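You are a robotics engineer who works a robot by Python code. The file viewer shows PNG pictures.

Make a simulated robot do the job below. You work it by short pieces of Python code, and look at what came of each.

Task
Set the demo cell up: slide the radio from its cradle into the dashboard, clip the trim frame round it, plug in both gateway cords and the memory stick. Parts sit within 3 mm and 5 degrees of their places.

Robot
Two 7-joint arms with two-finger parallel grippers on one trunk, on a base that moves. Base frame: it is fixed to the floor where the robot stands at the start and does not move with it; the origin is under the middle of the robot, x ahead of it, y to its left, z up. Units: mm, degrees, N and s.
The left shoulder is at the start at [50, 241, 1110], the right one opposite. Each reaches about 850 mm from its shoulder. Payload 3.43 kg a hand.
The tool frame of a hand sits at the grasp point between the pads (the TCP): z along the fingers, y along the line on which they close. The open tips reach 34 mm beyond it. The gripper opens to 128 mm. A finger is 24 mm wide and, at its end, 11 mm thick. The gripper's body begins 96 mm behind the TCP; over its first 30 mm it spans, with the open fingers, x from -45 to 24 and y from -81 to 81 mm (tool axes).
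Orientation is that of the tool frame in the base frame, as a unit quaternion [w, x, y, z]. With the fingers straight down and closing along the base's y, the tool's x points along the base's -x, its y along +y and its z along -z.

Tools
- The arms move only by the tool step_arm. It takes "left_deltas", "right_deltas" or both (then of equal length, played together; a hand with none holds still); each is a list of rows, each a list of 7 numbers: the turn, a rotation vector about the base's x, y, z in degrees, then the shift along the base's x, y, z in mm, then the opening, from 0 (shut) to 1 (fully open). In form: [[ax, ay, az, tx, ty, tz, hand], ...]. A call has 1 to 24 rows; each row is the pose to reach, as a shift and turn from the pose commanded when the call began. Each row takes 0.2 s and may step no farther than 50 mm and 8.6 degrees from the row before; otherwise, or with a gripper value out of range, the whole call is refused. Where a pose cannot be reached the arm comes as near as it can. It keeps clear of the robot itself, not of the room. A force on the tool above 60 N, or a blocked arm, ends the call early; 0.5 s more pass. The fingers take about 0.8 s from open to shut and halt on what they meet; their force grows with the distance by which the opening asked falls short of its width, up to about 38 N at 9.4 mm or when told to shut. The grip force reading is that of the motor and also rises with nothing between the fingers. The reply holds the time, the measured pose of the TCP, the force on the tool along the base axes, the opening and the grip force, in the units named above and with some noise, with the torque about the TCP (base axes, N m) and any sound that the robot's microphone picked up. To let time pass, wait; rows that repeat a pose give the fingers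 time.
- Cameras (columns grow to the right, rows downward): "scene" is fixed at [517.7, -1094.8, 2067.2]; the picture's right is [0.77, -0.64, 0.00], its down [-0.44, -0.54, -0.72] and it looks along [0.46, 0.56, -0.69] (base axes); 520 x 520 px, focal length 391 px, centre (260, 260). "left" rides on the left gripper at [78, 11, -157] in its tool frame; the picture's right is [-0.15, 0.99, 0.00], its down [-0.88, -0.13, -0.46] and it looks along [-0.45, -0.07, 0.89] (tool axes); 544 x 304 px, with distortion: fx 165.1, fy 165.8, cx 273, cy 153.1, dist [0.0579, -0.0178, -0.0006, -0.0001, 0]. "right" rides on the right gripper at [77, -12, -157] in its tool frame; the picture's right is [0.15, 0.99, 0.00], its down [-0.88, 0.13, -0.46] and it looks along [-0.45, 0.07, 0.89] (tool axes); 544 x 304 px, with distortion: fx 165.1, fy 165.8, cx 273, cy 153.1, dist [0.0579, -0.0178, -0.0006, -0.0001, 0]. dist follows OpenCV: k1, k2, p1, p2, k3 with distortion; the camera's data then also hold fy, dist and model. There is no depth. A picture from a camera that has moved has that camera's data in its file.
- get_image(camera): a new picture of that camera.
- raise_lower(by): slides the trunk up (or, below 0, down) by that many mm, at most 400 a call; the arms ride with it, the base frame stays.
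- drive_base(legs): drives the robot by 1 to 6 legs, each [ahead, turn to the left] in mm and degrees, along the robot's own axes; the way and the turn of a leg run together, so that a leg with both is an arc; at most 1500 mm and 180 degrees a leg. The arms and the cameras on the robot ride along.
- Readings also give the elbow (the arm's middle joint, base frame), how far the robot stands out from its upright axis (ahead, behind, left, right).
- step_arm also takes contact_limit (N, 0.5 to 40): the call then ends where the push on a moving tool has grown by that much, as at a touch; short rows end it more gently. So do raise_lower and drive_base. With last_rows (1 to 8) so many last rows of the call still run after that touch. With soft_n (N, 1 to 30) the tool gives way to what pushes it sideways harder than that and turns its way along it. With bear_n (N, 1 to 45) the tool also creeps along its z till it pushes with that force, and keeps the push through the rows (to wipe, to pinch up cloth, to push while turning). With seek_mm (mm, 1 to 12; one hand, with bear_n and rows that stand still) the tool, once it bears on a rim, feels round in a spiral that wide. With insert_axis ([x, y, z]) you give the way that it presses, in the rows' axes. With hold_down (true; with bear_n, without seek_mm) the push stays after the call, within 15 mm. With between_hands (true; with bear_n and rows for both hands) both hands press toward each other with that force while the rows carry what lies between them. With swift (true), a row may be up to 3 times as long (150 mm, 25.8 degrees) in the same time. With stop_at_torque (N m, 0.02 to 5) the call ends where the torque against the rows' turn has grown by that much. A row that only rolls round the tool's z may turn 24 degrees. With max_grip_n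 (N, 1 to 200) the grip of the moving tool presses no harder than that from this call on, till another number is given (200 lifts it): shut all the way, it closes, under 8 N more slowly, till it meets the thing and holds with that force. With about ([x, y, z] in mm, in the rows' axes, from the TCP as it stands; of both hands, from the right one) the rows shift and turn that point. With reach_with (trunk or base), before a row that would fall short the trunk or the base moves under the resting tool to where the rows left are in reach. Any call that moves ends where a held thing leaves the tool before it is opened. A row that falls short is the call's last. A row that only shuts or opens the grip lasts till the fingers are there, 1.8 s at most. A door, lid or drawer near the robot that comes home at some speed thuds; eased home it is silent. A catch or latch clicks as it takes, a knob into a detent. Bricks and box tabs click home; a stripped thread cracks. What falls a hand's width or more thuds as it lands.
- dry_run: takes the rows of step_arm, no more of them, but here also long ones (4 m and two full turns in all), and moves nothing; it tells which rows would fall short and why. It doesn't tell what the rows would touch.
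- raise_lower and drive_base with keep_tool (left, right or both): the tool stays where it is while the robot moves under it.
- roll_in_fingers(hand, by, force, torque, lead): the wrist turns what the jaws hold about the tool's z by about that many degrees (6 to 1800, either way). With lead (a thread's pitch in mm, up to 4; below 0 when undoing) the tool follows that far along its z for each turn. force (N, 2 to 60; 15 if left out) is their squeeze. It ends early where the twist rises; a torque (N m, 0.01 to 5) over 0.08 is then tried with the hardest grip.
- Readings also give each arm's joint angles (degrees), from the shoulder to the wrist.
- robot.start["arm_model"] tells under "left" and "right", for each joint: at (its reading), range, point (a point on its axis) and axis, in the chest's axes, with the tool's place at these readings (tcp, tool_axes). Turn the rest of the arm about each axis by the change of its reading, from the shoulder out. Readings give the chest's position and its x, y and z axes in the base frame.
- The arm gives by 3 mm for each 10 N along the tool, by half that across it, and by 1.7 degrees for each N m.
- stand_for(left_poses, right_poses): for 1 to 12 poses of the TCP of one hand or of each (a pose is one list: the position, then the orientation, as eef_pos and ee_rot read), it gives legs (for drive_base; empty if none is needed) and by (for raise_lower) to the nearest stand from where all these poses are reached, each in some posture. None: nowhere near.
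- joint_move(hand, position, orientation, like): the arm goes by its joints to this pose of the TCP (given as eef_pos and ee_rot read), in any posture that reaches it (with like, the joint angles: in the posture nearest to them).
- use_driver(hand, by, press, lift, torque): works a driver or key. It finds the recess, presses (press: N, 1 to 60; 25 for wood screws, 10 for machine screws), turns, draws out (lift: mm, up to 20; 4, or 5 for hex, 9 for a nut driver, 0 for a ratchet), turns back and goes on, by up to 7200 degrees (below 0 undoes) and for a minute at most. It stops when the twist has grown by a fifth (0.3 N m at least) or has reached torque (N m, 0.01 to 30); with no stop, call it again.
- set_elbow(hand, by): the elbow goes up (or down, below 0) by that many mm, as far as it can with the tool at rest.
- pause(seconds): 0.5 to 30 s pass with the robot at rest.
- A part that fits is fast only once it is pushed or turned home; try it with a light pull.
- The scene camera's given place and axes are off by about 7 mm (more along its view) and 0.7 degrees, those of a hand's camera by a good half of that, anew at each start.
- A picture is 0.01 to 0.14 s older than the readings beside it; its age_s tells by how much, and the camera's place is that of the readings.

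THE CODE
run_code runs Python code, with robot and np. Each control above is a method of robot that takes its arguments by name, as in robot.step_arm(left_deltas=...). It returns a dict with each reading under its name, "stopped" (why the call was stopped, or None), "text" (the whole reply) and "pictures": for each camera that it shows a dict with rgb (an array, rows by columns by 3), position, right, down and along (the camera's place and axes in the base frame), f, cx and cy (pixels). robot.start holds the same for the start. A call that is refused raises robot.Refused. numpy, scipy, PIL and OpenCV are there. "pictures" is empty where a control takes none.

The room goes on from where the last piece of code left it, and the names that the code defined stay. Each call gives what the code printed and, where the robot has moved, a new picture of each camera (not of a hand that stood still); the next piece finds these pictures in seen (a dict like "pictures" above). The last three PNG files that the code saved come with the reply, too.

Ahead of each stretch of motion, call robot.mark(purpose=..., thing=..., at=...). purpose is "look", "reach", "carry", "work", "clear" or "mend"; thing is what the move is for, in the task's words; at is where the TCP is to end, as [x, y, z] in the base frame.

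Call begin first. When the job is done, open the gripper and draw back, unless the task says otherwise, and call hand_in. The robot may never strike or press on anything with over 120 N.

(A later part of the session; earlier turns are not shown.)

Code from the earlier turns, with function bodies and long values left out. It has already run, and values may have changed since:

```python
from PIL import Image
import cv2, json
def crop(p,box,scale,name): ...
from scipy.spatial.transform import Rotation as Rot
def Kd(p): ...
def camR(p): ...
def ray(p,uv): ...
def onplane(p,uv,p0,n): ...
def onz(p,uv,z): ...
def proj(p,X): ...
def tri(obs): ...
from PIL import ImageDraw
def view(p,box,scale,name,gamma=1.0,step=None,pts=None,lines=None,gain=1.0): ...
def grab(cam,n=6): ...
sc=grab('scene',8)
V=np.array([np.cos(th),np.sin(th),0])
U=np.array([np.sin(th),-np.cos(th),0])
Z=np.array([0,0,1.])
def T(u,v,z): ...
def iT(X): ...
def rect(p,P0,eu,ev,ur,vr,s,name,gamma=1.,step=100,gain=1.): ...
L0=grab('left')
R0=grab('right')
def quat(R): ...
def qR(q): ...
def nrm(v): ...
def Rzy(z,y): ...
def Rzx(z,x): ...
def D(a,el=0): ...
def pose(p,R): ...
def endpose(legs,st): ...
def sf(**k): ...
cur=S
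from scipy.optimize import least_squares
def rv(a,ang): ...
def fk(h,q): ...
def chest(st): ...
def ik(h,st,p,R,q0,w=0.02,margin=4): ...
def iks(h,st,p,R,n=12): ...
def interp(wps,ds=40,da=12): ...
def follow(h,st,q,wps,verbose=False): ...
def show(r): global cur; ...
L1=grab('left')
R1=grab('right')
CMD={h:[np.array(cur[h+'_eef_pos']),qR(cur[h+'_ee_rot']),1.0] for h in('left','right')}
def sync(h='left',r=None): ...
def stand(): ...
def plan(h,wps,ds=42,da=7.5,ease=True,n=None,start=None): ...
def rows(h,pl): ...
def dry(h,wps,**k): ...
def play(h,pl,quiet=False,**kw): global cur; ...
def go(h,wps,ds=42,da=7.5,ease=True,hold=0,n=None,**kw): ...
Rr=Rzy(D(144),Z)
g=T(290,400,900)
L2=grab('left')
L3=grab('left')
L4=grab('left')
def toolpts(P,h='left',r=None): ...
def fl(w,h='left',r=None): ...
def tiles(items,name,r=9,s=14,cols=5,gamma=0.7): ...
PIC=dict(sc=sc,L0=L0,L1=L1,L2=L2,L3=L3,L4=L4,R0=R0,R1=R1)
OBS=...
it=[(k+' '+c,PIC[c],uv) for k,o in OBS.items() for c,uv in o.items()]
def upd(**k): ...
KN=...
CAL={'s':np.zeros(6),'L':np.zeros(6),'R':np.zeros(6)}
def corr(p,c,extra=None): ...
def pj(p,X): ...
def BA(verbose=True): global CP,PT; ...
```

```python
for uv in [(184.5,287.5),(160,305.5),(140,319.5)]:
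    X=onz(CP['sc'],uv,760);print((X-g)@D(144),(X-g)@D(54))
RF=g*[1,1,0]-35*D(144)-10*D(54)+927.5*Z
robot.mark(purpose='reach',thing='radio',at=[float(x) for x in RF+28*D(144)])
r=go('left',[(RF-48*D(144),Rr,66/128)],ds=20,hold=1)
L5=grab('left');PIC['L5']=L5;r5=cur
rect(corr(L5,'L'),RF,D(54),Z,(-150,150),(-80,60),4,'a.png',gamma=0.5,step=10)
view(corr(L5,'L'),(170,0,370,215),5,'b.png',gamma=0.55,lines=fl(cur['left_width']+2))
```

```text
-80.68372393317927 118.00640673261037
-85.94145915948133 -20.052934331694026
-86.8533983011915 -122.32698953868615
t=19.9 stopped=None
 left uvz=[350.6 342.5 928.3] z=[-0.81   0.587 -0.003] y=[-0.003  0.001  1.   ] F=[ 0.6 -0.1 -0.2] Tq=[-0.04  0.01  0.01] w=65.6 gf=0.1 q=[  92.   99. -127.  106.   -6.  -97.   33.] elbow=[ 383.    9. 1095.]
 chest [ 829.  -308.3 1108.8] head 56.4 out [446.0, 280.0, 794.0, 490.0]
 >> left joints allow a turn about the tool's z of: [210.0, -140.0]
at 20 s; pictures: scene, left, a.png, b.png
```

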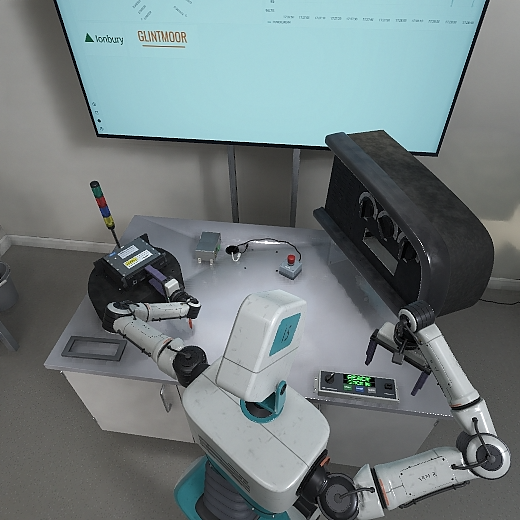

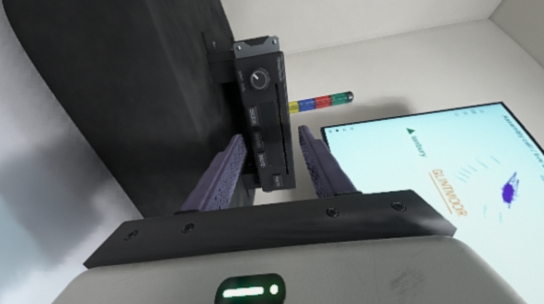

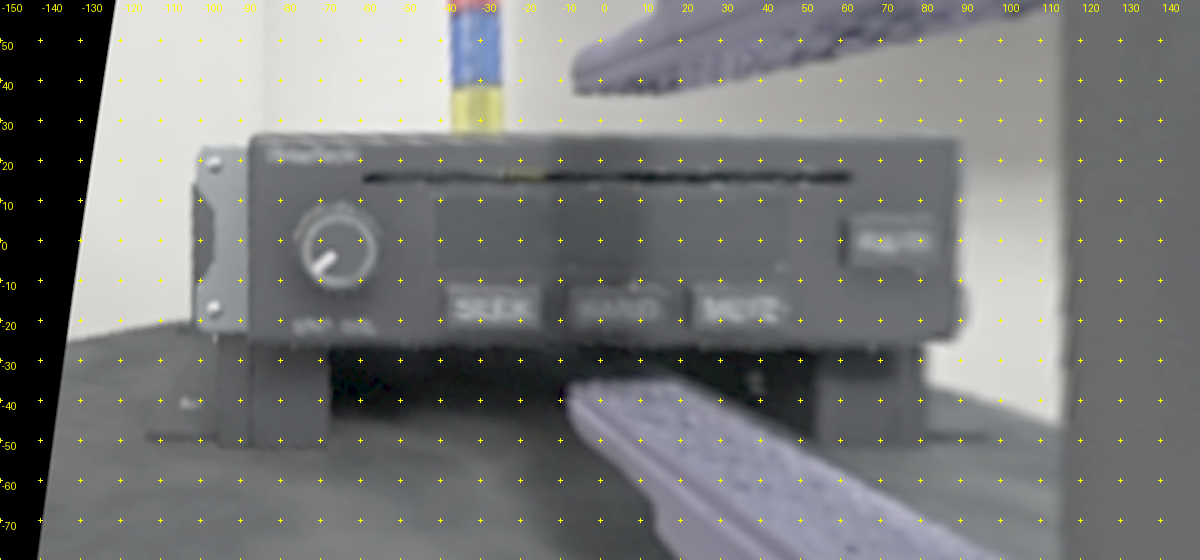

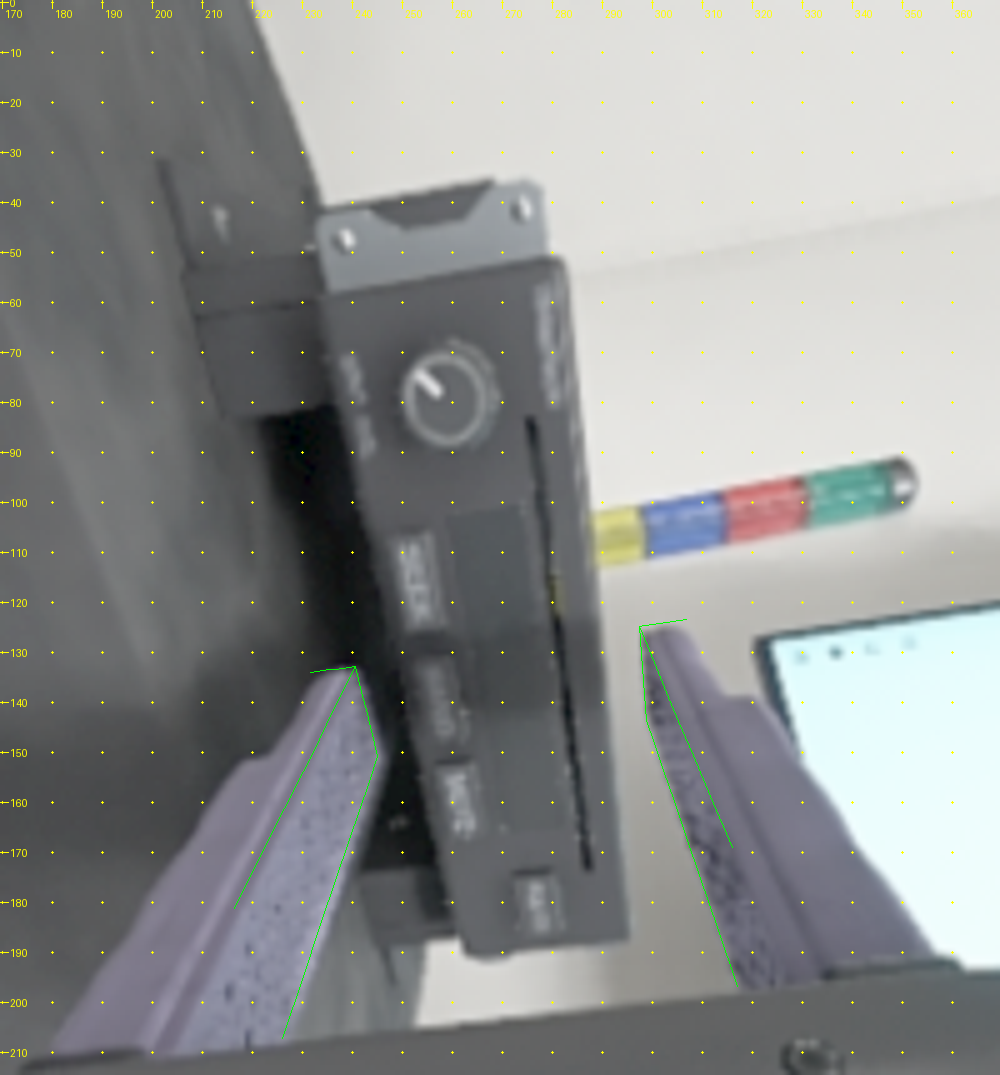

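```python
RF=RF+0.7*D(54)
r=go('left',[(RF+30*D(144),Rr)],ds=12,contact_limit=8)
if not r['stopped']:
    r=go('left',[(CMD['left'][0],Rr,0.0)],hold=1)
```

```text
t=23.4 stopped=None
 left uvz=[288.4 390.  927.3] z=[-0.81   0.587 -0.003] y=[-0.003  0.001  1.   ] F=[ 0.9 -0.2  0.8] Tq=[ 0.01 -0.01  0.03] w=65.6 gf=0.0 q=[  90.   97. -125.   90.   -5.  -82.   35.] elbow=[ 385.   21. 1098.]
 chest [ 828.8 -308.1 1108.8] head 56.4 out [446.0, 280.0, 872.0, 490.0]
 >> left joints allow a turn about the tool's z of: [210.0, -140.0]
t=24.2 stopped=None
 left uvz=[288.4 389.8 926.9] z=[-0.808  0.589 -0.003] y=[-0.003  0.001  1.   ] F=[-1.4 -1.4  1.4] Tq=[-0.1  -0.77  0.08] w=55.1 gf=37.9 q=[  90.   97. -125.   90.   -5.  -82.   35.] elbow=[ 385.   21. 1098.]
 chest [ 828.9 -308.3 1108.8] head 56.4 out [446.0, 280.0, 872.0, 490.0]
 >> left joints allow a turn about the tool's z of: [210.0, -140.0]
at 24 s; pictures: scene, left
```

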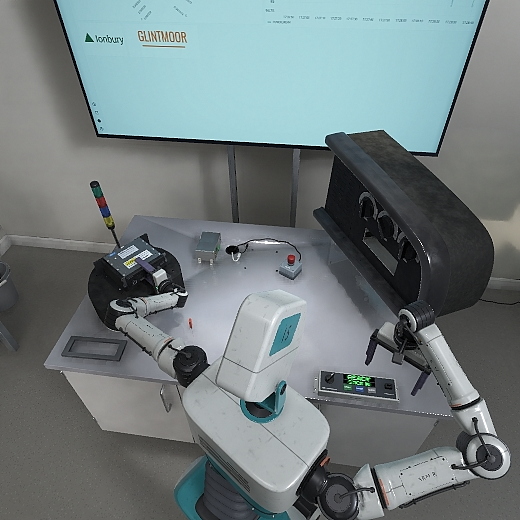

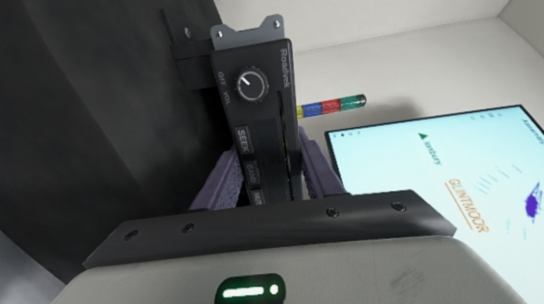

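```python
r=show(robot.pause(seconds=0.5))
L6=grab('left');PIC['L6']=L6;r6=cur
rect(corr(L6,'L'),RF,D(54),Z,(-150,100),(-80,60),5,'a.png',gamma=0.5,step=10)
view(corr(L6,'L'),(160,0,360,215),5,'b.png',gamma=0.55,lines=fl(cur['left_width']+2))
```

```text
t=24.8 stopped=None
 left uvz=[288.4 389.7 927.1] z=[-0.81   0.587 -0.006] y=[-0.005  0.003  1.   ] F=[-1.4  2.1 -0.2] Tq=[-0.12  0.68 -0.11] w=55.1 gf=37.5 q=[  90.   97. -125.   90.   -5.  -82.   35.] elbow=[ 386.   19. 1095.]
 chest [ 828.9 -308.3 1108.8] head 56.4 out [446.0, 280.0, 872.0, 490.0]
at 25 s; pictures: scene, a.png, b.png
```

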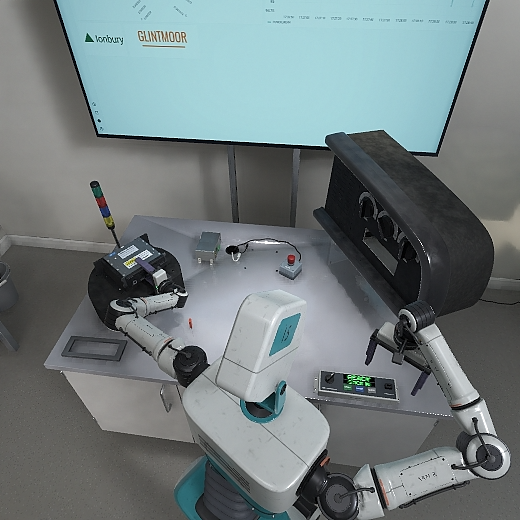

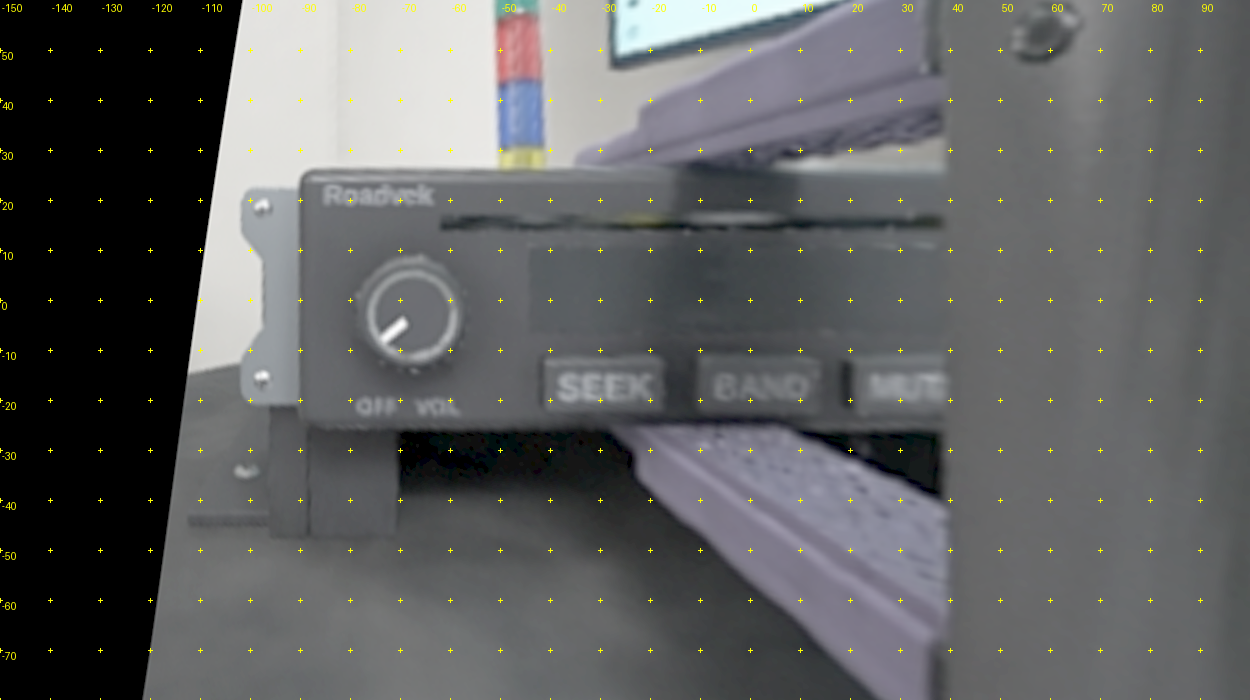

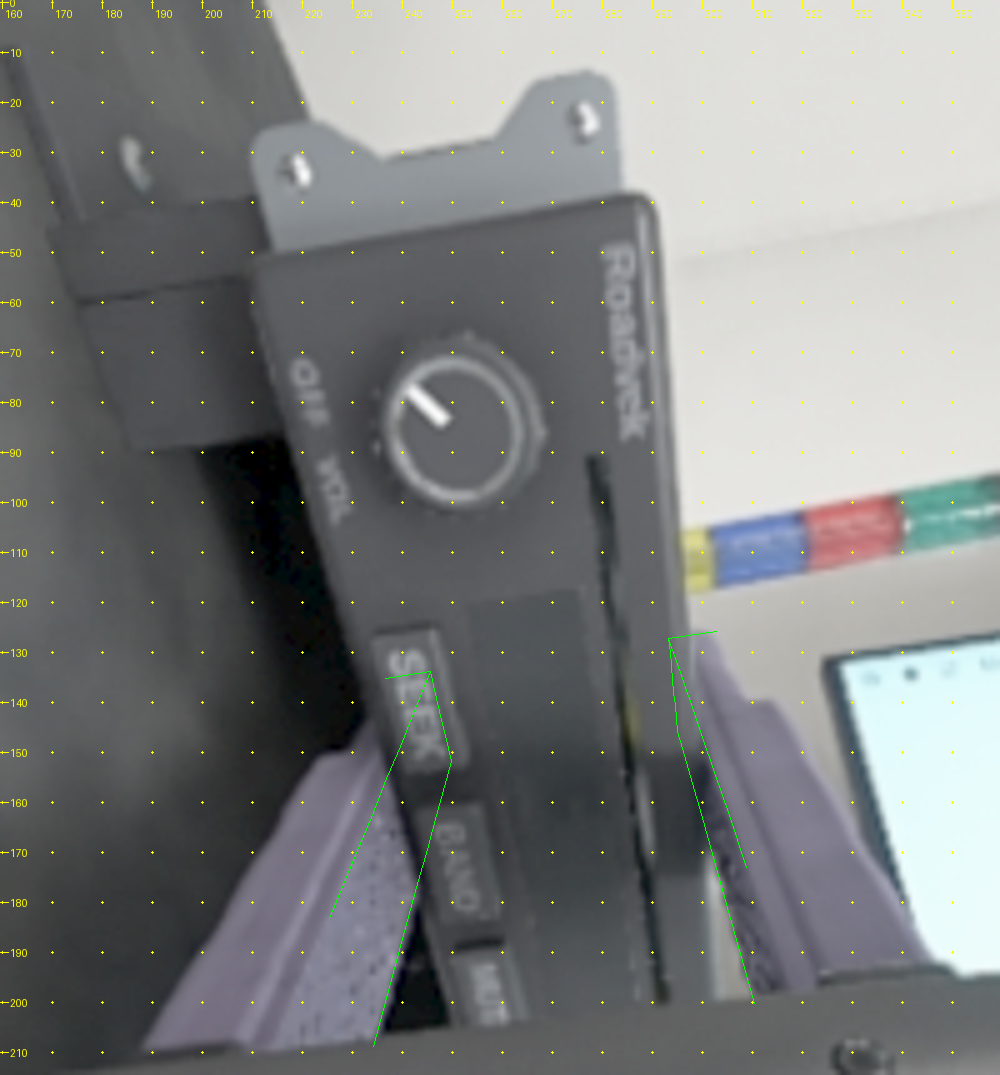

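```python
SL=T(1207,412,1109)
robot.mark(purpose='carry',thing='radio',at=[float(x) for x in SL-45*D(29)])
G0=CMD['left'][0].copy()
r=go('left',[(G0-10*D(144)+5*Z,Rr),(G0-40*D(144)+12*Z,Rr)],ds=10,hold=2,contact_limit=35)
L7=grab('left');r7=cur
view(corr(L7,'L'),(160,0,360,215),5,'b.png',gamma=0.55,lines=fl(cur['left_width']))
```

```text
t=27.8 stopped=None
 left uvz=[321.6 364.9 938.7] z=[-0.809  0.588 -0.006] y=[-0.004  0.004  1.   ] F=[ -0.4  -0.1 -10.6] Tq=[-0.44 -0.59 -0.03] w=55.1 gf=37.8 q=[  90.  100. -122.  100.   -6.  -90.   31.] elbow=[ 381.    7. 1100.]
 chest [ 829.1 -307.1 1108.6] head 56.4 out [447.0, 280.0, 832.0, 489.0]
 >> left joints allow a turn about the tool's z of: [210.0, -150.0]
at 28 s; pictures: scene, left, b.png
```

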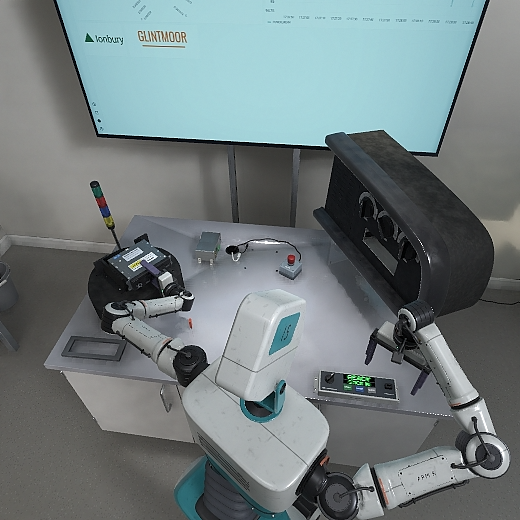

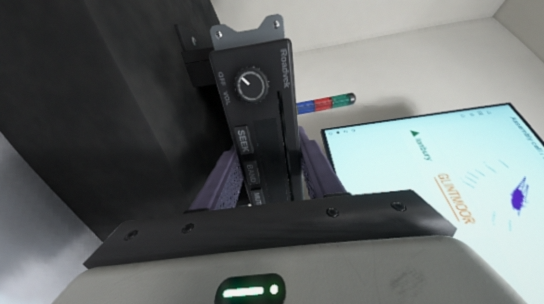

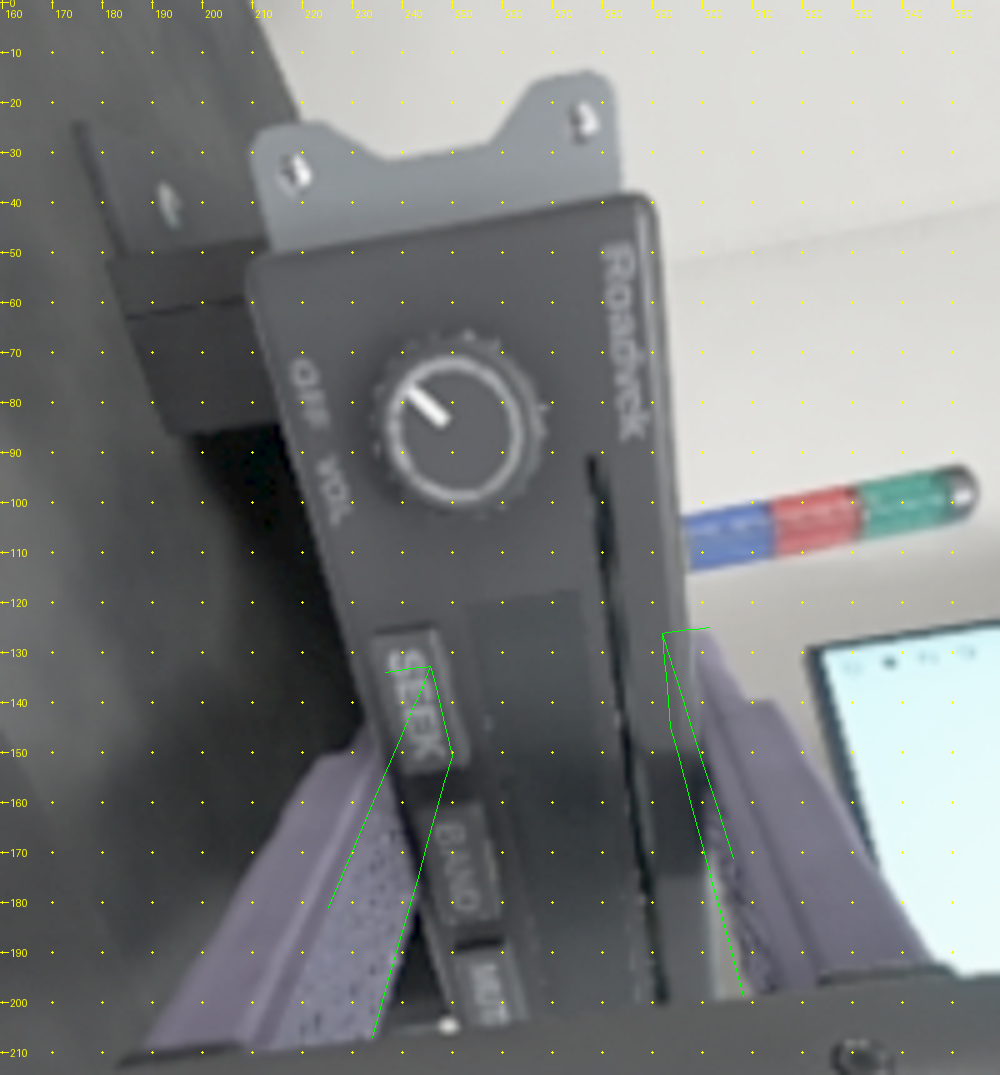

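```python
a=PT['slFB'];b=onz(CP['sc'],(393.2,275.8),a[2]);d=b-a;ang=np.degrees(np.arctan2(d@V,d@U));print(iT(a),iT(b),np.linalg.norm(d),ang)
SL=(a+b)/2;SL[2]=1108.7;A=ang+90;print(iT(SL),A)
for n,p,q in [('lowrim',(238,13),(315,211)),('knob2',(333,172),(378.5,228))]:
    X,e=tri([(CP['L2'],p),(CP['sc'],q)]);print(n,iT(X),(X-SL)@D(A),e)
Rs=Rzy(D(A),Z)
WP=[(G0-95*D(144)+45*Z,Rr),(G0-135*D(144)+90*Z,Rr),(T(560,400,1025),Rzy(D(113),Z)),(T(780,400,1020),Rzy(D(72),Z)),(SL-260*D(A)-92*Z+25*D(A-90),Rs)]
dry('left',WP)
print(follow('left',stand(),np.array(cur['left_joint angles']),WP,True))
print(max(max(((p+R@np.array([sx*89,0,153]))-SL)@D(A) for sx in(1,-1)) for p,R,_ in plan('left',WP)))
```

```text
[1158.27  502.24 1073.33] [1256.97  322.66 1073.33] 204.91881571898423 -61.20733817886154
[1207.62  412.45 1108.7 ] 28.79266182113846
lowrim [977.4  789.67 984.47] -20.07654847304351 [array([-0.1,  0.6]), array([-0.2, -0.2])]
knob2 [1183.42  388.09 1223.06] -32.93960759656579 [array([ 1.3, -1.3]), array([0.4, 1.3])]
21 rows; every row is in reach
    [365. 334. 972.] [  91.  103. -118.  114.   -7. -100.   24.] 0.0 elbow [ 372.   -6. 1098.]
    [ 398.  310. 1018.] [  93.  105. -112.  124.   -7. -107.   15.] 0.0 elbow [ 368.  -16. 1098.]
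    [ 560.  400. 1025.] [  94.   93. -111.  123.  -10.  -88.   14.] 0.0 elbow [ 398.   41. 1102.]
    [ 780.  400. 1020.] [  93.   83. -111.  123.  -20.  -59.   18.] 0.0 elbow [ 433.   85. 1104.]
    [ 992.  265. 1017.] [  90.   68. -109.  123.  -37.  -33.   30.] 0.0 elbow [ 497.  135. 1102.]
(np.float64(0.0), 8, 9, array([  90.14,   67.81, -109.21,  123.33,  -36.61,  -33.08,   30.09]))
-107.00000000000013
at 28 s; pictures: scene
```

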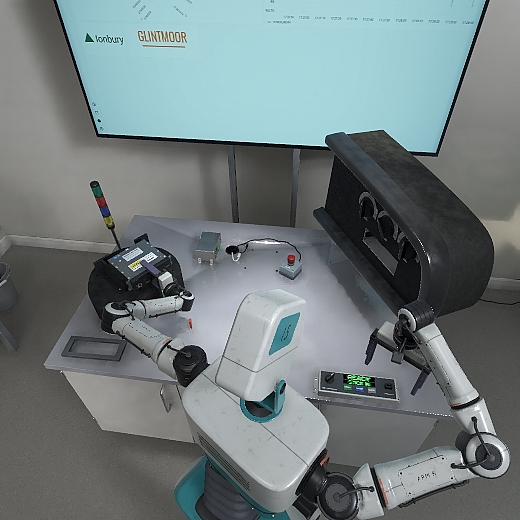

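```python
robot.mark(purpose='carry',thing='radio',at=[float(x) for x in SL-45*D(A)])
r=go('left',WP[:2],ds=22,quiet=True)
print(r['stopped'],r['left_contact_force'])
if not r['stopped']:
    r=go('left',WP[2:],ds=36,da=6,hold=1)
L8=grab('left');PIC['L8']=L8;r8=cur
view(corr(L8,'L'),(260,60,380,200),8,'b.png',gamma=0.55)
rect(corr(L8,'L'),SL,D(A-90),Z,(-150,150),(-70,70),4,'a.png',gamma=0.5,step=10)
```

```text
None [0.2, 0.0, -12.5]
t=34.7 stopped=None
 left uvz=[ 992.4  266.4 1018.3] z=[ 0.876  0.483 -0.014] y=[0.013 0.004 1.   ] F=[ -0.3  -0.2 -12.9] Tq=[-0.35  0.61  0.03] w=55.1 gf=38.1 q=[  91.   68. -109.  123.  -34.  -32.   28.] elbow=[ 496.  134. 1105.]
 chest [ 829.9 -307.6 1110. ] head 56.4 out [605.0, 280.0, 588.0, 490.0]
 >> left joints allow a turn about the tool's z of: [220.0, -300.0]
at 35 s; pictures: scene, left, b.png, a.png
```

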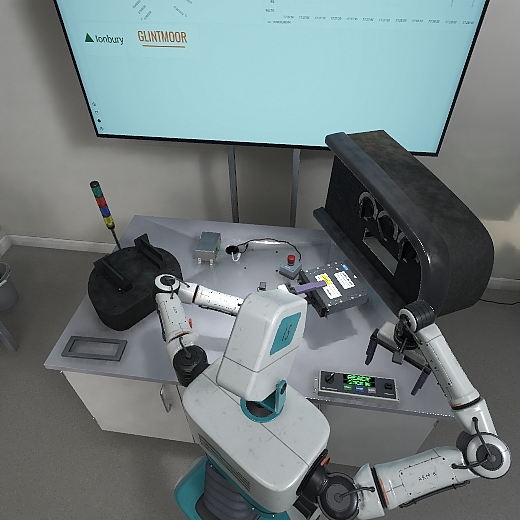

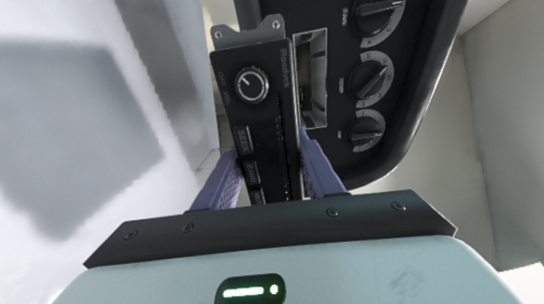

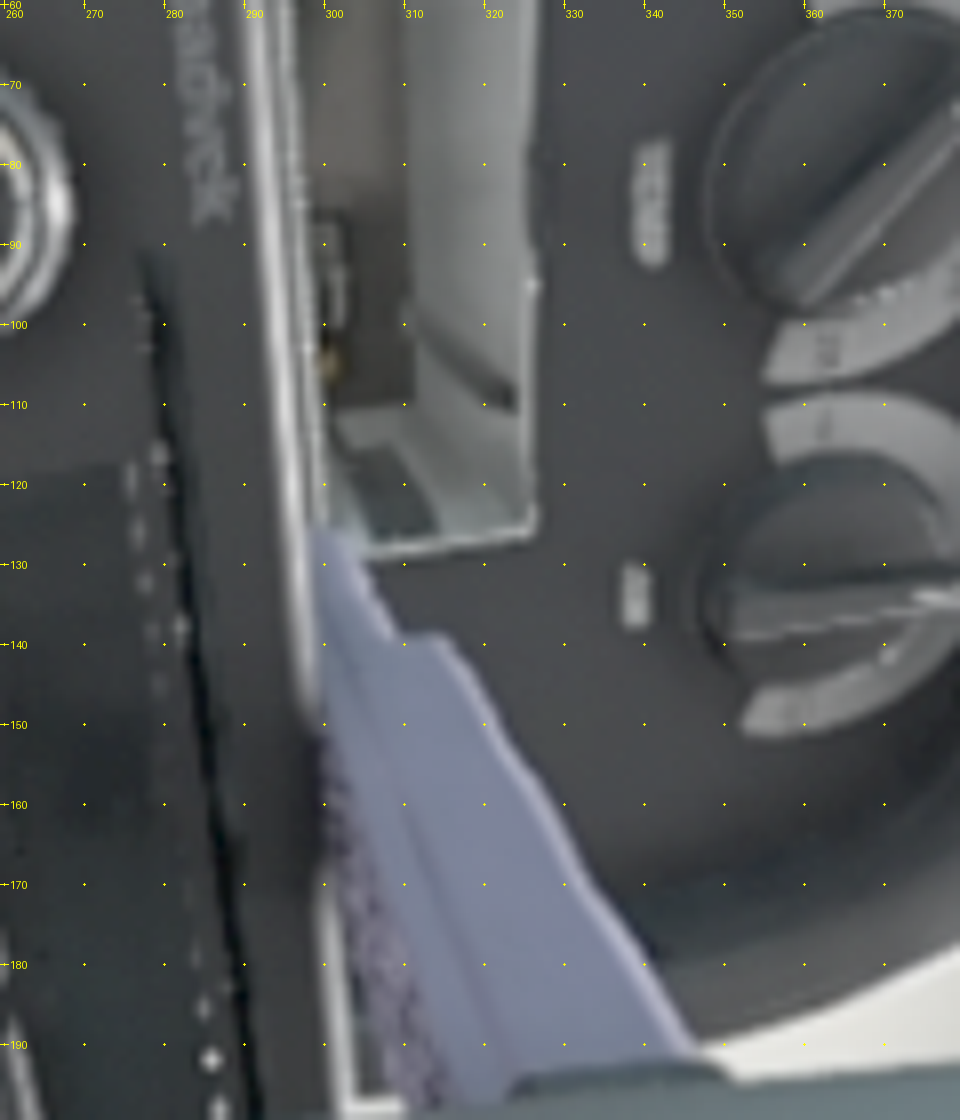

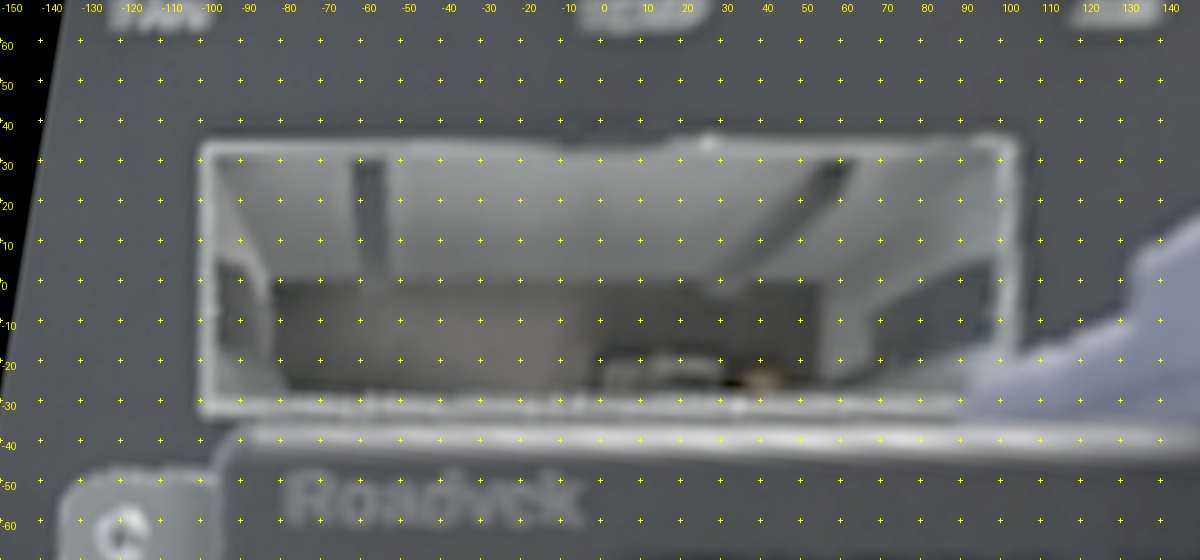

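```python
c8=corr(L8,'L')
f8=lambda a,b:tuple(pj(c8,SL+a*D(A-90)+b*Z)[0])
upd(slFT=dict(L8=f8(-100.6,35.3)),slFB=dict(L8=f8(-100.5,-34.6)),slNT=dict(L8=f8(104.8,36.2),sc=(397.7,261)))
s8=grab('scene',6)
BA(False)
for n in('slFT','slFB','slNT'): print(n,iT(PT[n]),(PT[n]-SL)@np.array([D(A),D(A-90),Z]).T,{c:(pj(CP[c],PT[n])[0]-uv).round(1).tolist() for c,uv in OBS[n].items()})
cs=dict(CP['sc']);cs['rgb']=s8['rgb']
P=np.array(cur['left_eef_pos']);Rt=qR(cur['left_ee_rot'])
rect(cs,P+25*Rt[:,1],-Rt[:,0],Rt[:,2],(-130,130),(-60,190),4,'a.png',gamma=0.6,step=20)
rect(CP['L2'],SL,D(A-90),Z,(-150,150),(-70,70),4,'b.png',gamma=0.5,step=10)
rect(CP['sc'],SL,D(A-90),Z,(-150,150),(-70,70),4,'c.png',gamma=0.5,step=10)
```

```text
cost 17.5 {'s': array([ 0.05, -0.26,  0.35, -0.72, -0.98,  3.57]), 'L': array([-0.25, -0.01, -0.04,  4.53, -1.26,  3.67]), 'R': array([-0.03,  0.09, -0.15,  0.89, -0.14, -1.55])} sd [0.15 0.14 0.09 3.76 3.68 2.43 0.13 0.11 0.1  0.82 0.83 0.93 0.22 0.22 0.22 2.25 2.17 2.45]
slFT [1157.63  500.34 1143.91] [  -1.48 -101.11   35.21] {'L2': [-0.3, 0.2], 'sc': [-0.1, -0.5], 'L8': [0.0, 0.0]}
slFB [1157.71  500.59 1073.98] [  -1.29 -101.28  -34.72] {'L2': [0.2, 0.2], 'sc': [-0.0, 0.1], 'L8': [-0.1, -0.1]}
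slNT [1255.66  321.12 1144.85] [ -1.89 103.17  36.15] {'L8': [0.1, -0.1], 'sc': [0.0, 0.2]}
at 35 s; pictures: a.png, b.png, c.png
```

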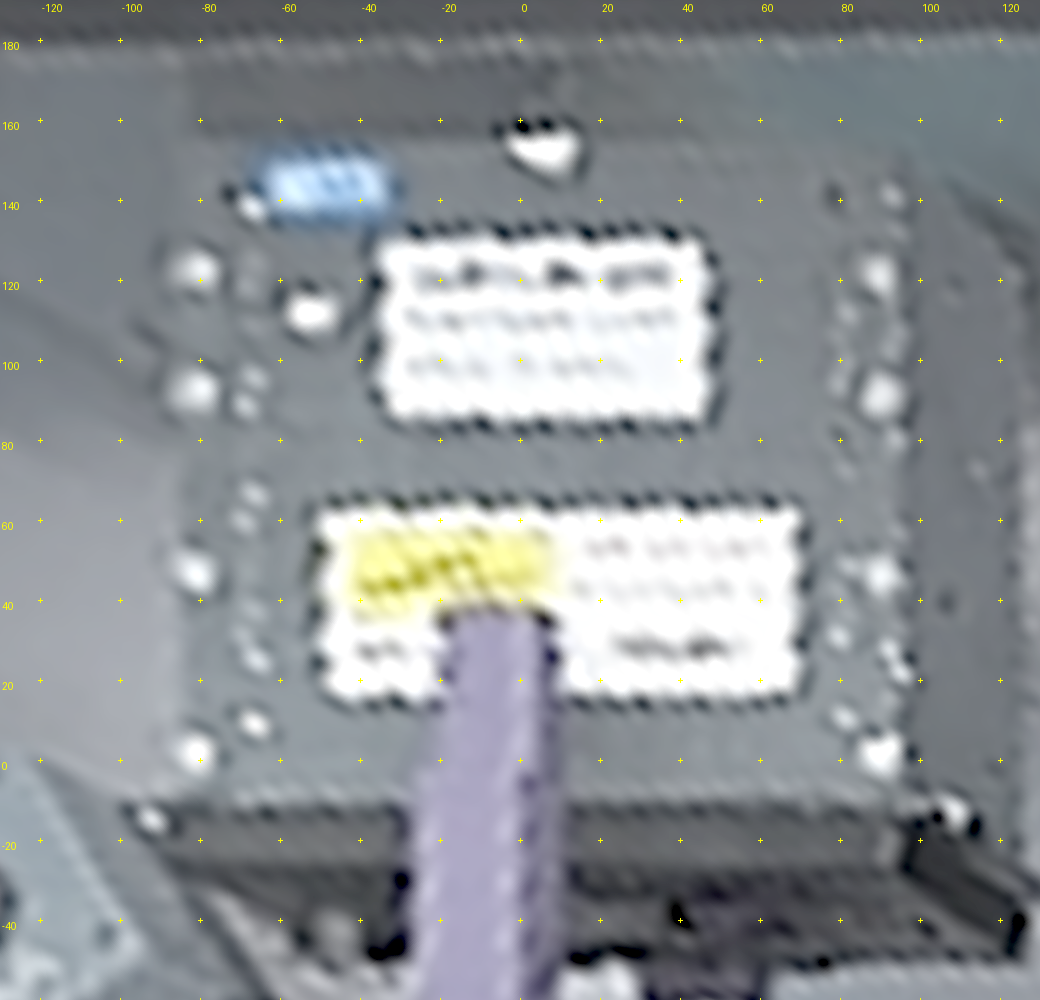

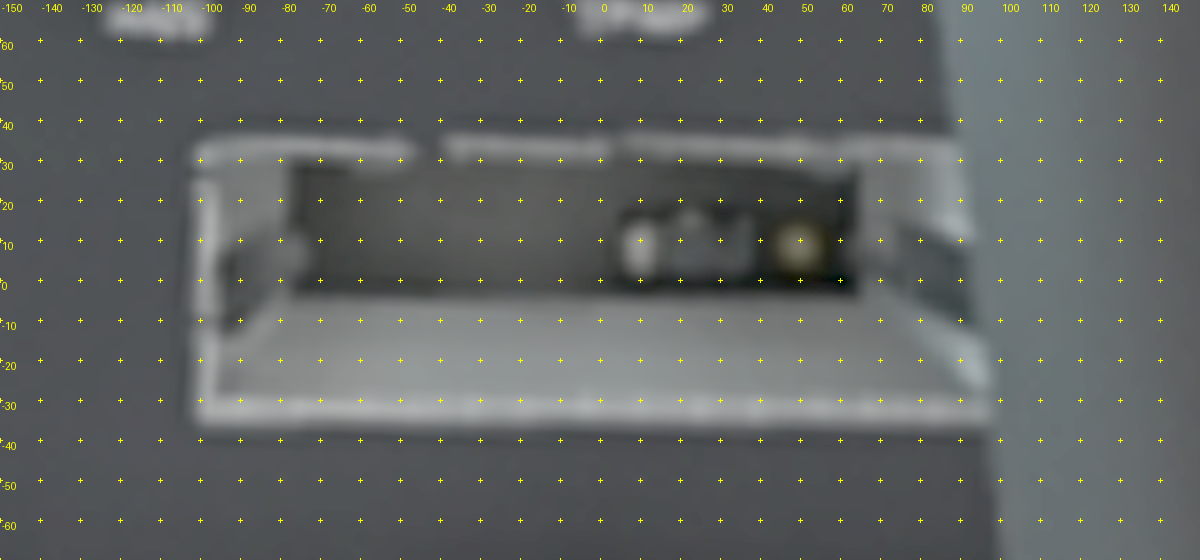

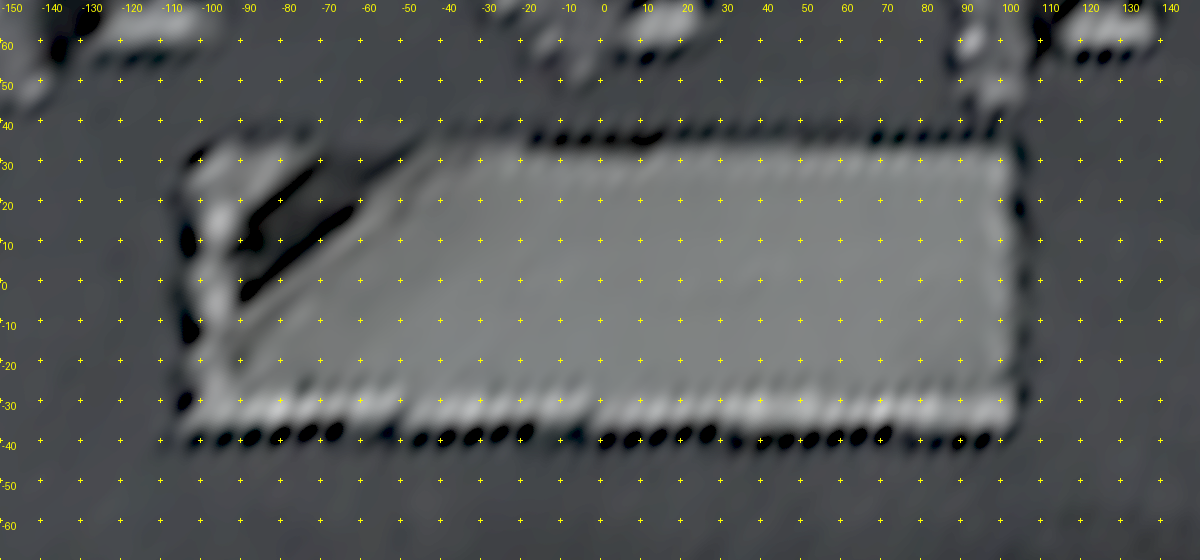

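```python
SL=SL-1.5*D(A)+1.0*D(A-90)+0.5*Z
def rel(r=None,h='left'):
    r=r or cur;B=np.array([D(A),D(A-90),Z]);R=qR(r[h+'_ee_rot'])
    print('slot frame (in,right,up): pos',(B@(r[h+'_eef_pos']-SL)).round(1),'zaxis deg',np.degrees(B@R[:,2])[1:].round(2),'roll',np.degrees(B@R[:,1])[1].round(2),'F',(B@r[h+'_contact_force']).round(1),'Tq',B@r[h+'_wrist_torque'])
Rs=Rzy(D(A,0.6),Z)
r=go('left',[(SL-215*D(A)-20*Z+4*D(A-90),Rs),(SL-175*D(A)-1.0*Z,Rs)],ds=25,hold=2);rel()
```

```text
t=37.2 stopped=None
 left uvz=[1052.6  327.1 1107.1] z=[0.876 0.483 0.01 ] y=[-0.01  -0.002  1.   ] F=[ -0.2   0.4 -11.8] Tq=[-0.36  0.62 -0.02] w=55.1 gf=37.3 q=[ 107.   55. -112.  107.  -19.  -25.   28.] elbow=[ 557.  158. 1159.]
 chest [ 829.9 -307.7 1109.8] head 56.4 out [690.0, 280.0, 555.0, 490.0]
 >> left joints allow a turn about the tool's z of: [240.0, -300.0]
slot frame (in,right,up): pos [-175.4   -0.8   -2.1] zaxis deg [-0.08  0.55] roll -0.2 F [  0.1  -0.4 -11.8] Tq [-0.02 -0.72 -0.02]
at 37 s; pictures: scene, left
```

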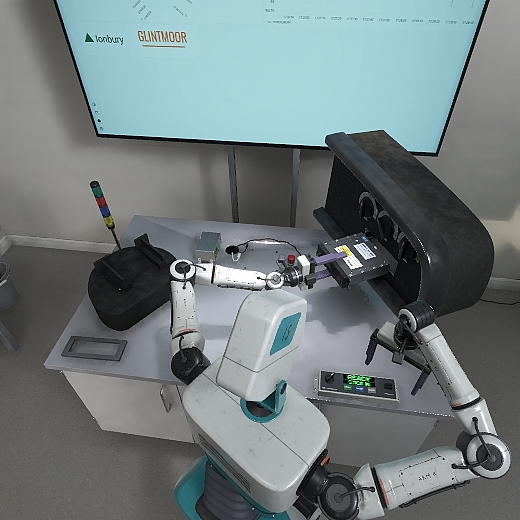

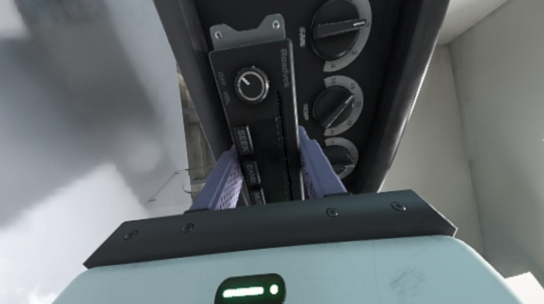

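```python
Rs=Rzy(D(A,0.3),Z)
r=go('left',[(SL-160*D(A)+0.5*D(A-90),Rs),(SL-115*D(A)+0.5*D(A-90),Rs)],ds=8,hold=2,contact_limit=10);rel()
```

```text
t=41.0 stopped=None
 left uvz=[1104.5  355.8 1108.7] z=[0.874 0.486 0.003] y=[-0.002 -0.003  1.   ] F=[  0.1   0.  -12.6] Tq=[-0.34  0.65  0.02] w=55.1 gf=37.8 q=[ 104.   45. -110.   94.  -19.  -22.   30.] elbow=[ 610.  167. 1160.]
 chest [ 830.  -307.6 1110. ] head 56.4 out [742.0, 280.0, 518.0, 490.0]
 >> left joints allow a turn about the tool's z of: [240.0, -300.0]
slot frame (in,right,up): pos [-116.2   -1.1   -0.5] zaxis deg [-0.31  0.16] roll 0.08 F [  0.1   0.1 -12.6] Tq [ 0.01 -0.73  0.02]
at 41 s; pictures: scene, left
```

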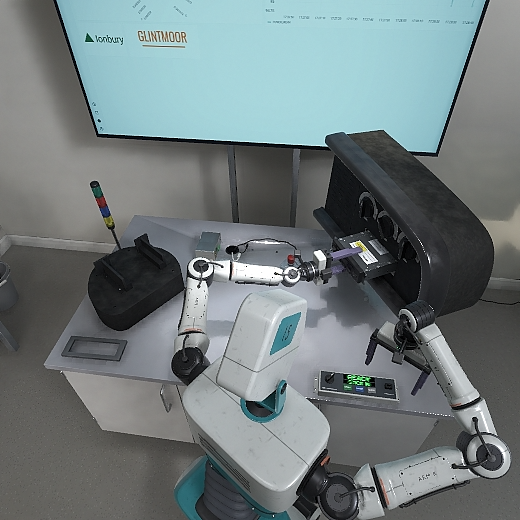

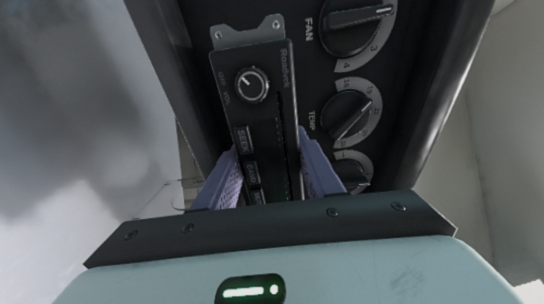

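```python
r=go('left',[(SL-42*D(A)+1.3*D(A-90)-1.5*Z,Rzy(D(A-0.2,0.2),Z))],ds=8,hold=2,contact_limit=12);rel()
```

```text
t=45.2 stopped=None
 left uvz=[1172.3  390.4 1108.8] z=[0.875 0.485 0.003] y=[-0.003 -0.001  1.   ] F=[ -0.4   0.8 -11.4] Tq=[-0.36  0.67  0.03] w=55.1 gf=37.9 q=[  99.   32. -106.   74.  -23.  -15.   34.] elbow=[ 685.  175. 1148.]
 chest [ 830.1 -307.5 1110.2] head 56.4 out [808.0, 280.0, 458.0, 490.0]
 >> left joints allow a turn about the tool's z of: [260.0, -300.0]
slot frame (in,right,up): pos [-40.1   1.3  -0.4] zaxis deg [-0.2   0.18] roll -0.03 F [  0.   -0.9 -11.4] Tq [ 0.   -0.76  0.03]
at 45 s; pictures: scene, left
```

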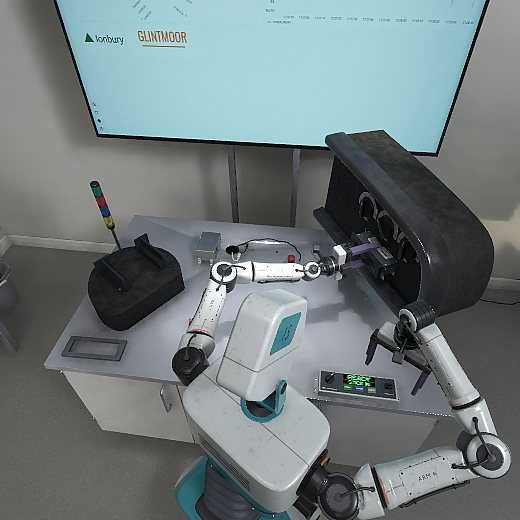

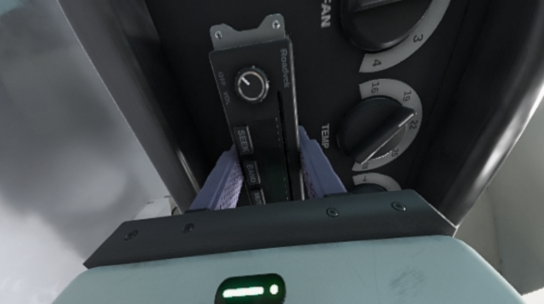

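```python
Rs=Rzy(D(A),Z)
r=go('left',[(CMD['left'][0]-7*Z,Rs)],ds=1.5,ease=False,contact_limit=5);rel()
p=CMD['left'][0].copy()
robot.mark(purpose='clear',thing='radio',at=[float(x) for x in SL-122*D(A)])
pl=[(p,Rs,72/128)]*2+plan('left',[(p-82*D(A),Rs,72/128)],ds=25,start=(p,Rs,72/128))
r=play('left',pl);rel()
L9=grab('left');PIC['L9']=L9;r9=cur
rect(corr(L9,'L'),SL-70*D(A),D(A-90),Z,(-150,150),(-70,70),4,'a.png',gamma=0.5,step=10)
```

```text
t=46.8 stopped=stopped in row 5 (left hand): the force on the tool changed by as much as was asked; the commanded pose now lies on the row's line, as far along as the tool got
 left uvz=[1171.   389.6 1104.5] z=[0.874 0.486 0.011] y=[-0.011 -0.004  1.   ] F=[-1.1 -0.9 -7.2] Tq=[-0.31  0.48 -0.04] w=55.1 gf=38.2 q=[  98.   32. -105.   74.  -24.  -16.   35.] elbow=[ 684.  174. 1144.]
 chest [ 829.8 -308.  1110.1] head 56.4 out [807.0, 280.0, 459.0, 490.0]
 >> left joints allow a turn about the tool's z of: [260.0, -300.0]
 >> stopped in row 5 (left hand): the force on the tool changed by as much as was asked; the commanded pose now lies on the row's line, as far along as the tool got
slot frame (in,right,up): pos [-41.7   1.4  -4.7] zaxis deg [-0.31  0.65] roll -0.07 F [-1.4  0.2 -7.2] Tq [-0.04 -0.58 -0.04]
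t=49.8 stopped=None
 left uvz=[1097.6  349.6 1101.8] z=[ 0.879  0.477 -0.01 ] y=[0.009 0.005 1.   ] F=[-0.1 -0.5 -0.3] Tq=[-0.01 -0.01  0.01] w=71.9 gf=0.0 q=[ 104.   46. -111.   96.  -19.  -22.   30.] elbow=[ 603.  167. 1159.]
 chest [ 828.1 -309.8 1110.2] head 56.4 out [733.0, 280.0, 524.0, 490.0]
 >> left joints allow a turn about the tool's z of: [240.0, -300.0]
slot frame (in,right,up): pos [-125.1    1.1   -7.4] zaxis deg [ 0.32 -0.58] roll 0.02 F [-0.3  0.4 -0.3] Tq [-0.01  0.    0.01]
at 50 s; pictures: scene, left, a.png
```

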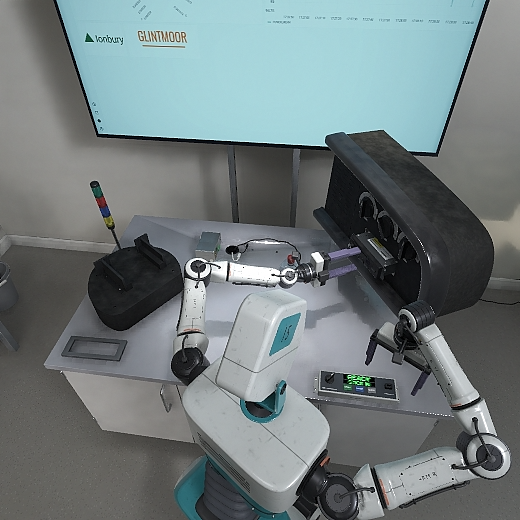

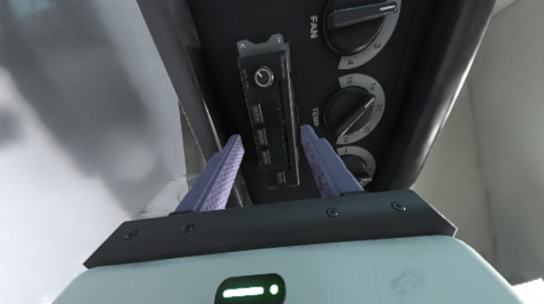

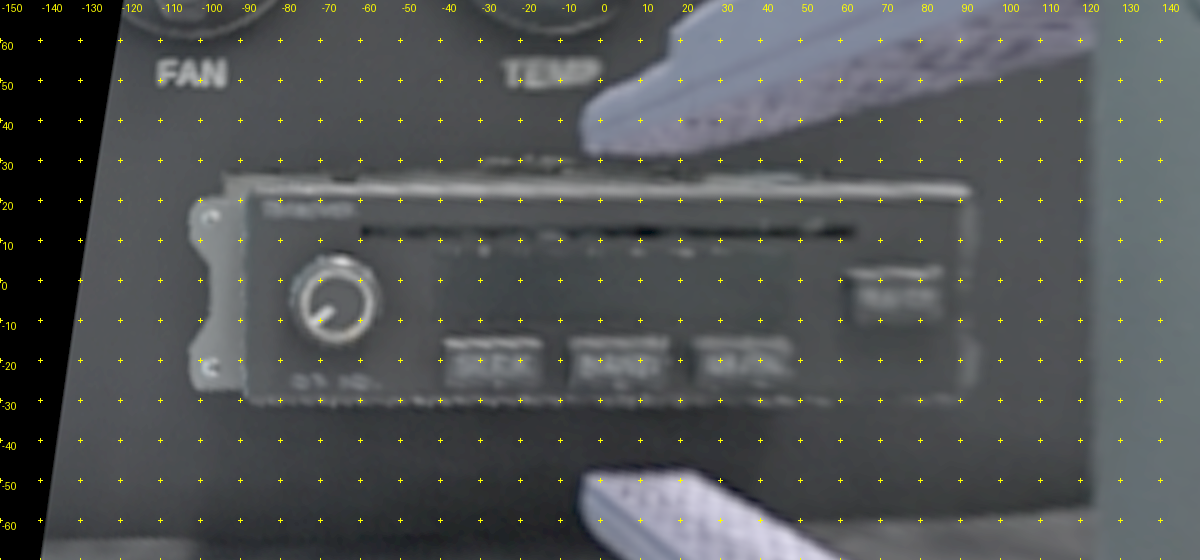

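```python
robot.mark(purpose='work',thing='radio',at=[float(x) for x in SL-55*D(A)+5*Z])
r=go('left',[(SL-120*D(A)+5*Z+1.3*D(A-90),Rs,0.0)],n=4,hold=2,quiet=True);rel();print(r['left_width'])
r=go('left',[(SL-75*D(A)+5*Z+1.3*D(A-90),Rs)],ds=8,contact_limit=25,quiet=True);rel();print(r['stopped'])
if not r['stopped']:
    r=go('left',[(SL-46*D(A)+5*Z+1.3*D(A-90),Rs)],ds=3,ease=False,contact_limit=35);rel()
```

```text
slot frame (in,right,up): pos [-120.1    1.2    3.3] zaxis deg [ 0.43 -0.47] roll 0.04 F [-0.6  0.4  0.3] Tq [-0.02  0.05 -0.02]
0.1
slot frame (in,right,up): pos [-78.3   0.8   4.6] zaxis deg [ 0.43 -0.47] roll 0.04 F [-4.2  1.6 -0.1] Tq [-0.01  0.03  0.01]
None
t=55.7 stopped=None
 left uvz=[1159.7  383.7 1113.3] z=[ 0.878  0.478 -0.008] y=[0.008 0.003 1.   ] F=[-17.4  -8.2  -1.1] Tq=[ 0.02 -0.01  0.  ] w=0.1 gf=29.4 q=[ 101.   33. -108.   76.  -20.  -15.   34.] elbow=[ 672.  174. 1155.]
 chest [ 826.9 -309.9 1109.4] head 56.4 out [797.0, 280.0, 468.0, 489.0]
 >> left joints allow a turn about the tool's z of: [260.0, -300.0]
slot frame (in,right,up): pos [-54.4   1.2   4.1] zaxis deg [ 0.21 -0.47] roll 0.04 F [-19.2  -1.2  -1.1] Tq [0.02 0.02 0.  ]
at 56 s; pictures: scene, left
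```

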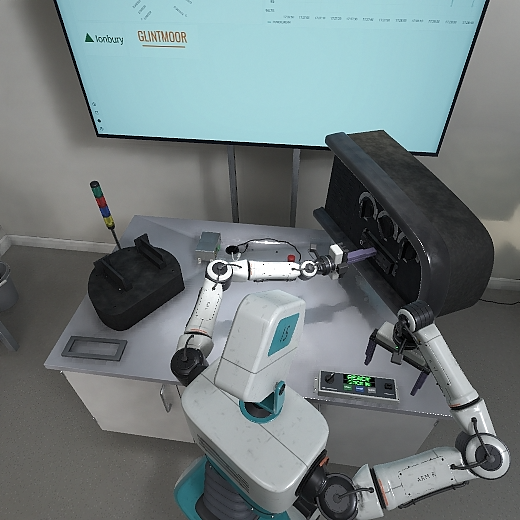

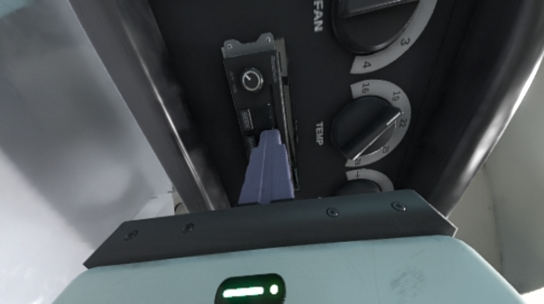

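```python
r=go('left',[(SL-36*D(A)+5*Z+1.3*D(A-90),Rs)],ds=1.5,ease=False,hold=2,contact_limit=24);rel()
```

```text
t=57.9 stopped=stopped in row 9 (left hand): the force on the tool changed by as much as was asked; the commanded pose now lies on the row's line, as far along as the tool got
 left uvz=[1159.6  383.7 1113. ] z=[ 0.88   0.475 -0.004] y=[0.004 0.001 1.   ] F=[-9.5 -6.9  3.5] Tq=[ 0.05 -0.13  0.01] w=0.1 gf=28.7 q=[ 101.   34. -107.   77.  -21.  -15.   33.] elbow=[ 671.  175. 1154.]
 chest [ 828.6 -309.4 1110.3] head 56.4 out [796.0, 280.0, 469.0, 490.0]
 >> left joints allow a turn about the tool's z of: [260.0, -300.0]
 >> stopped in row 9 (left hand): the force on the tool changed by as much as was asked; the commanded pose now lies on the row's line, as far along as the tool got
slot frame (in,right,up): pos [-54.4   1.1   3.8] zaxis deg [ 0.43 -0.24] roll 0.08 F [-11.6   1.5   3.5] Tq [-0.02  0.14  0.01]
at 58 s; pictures: scene
```

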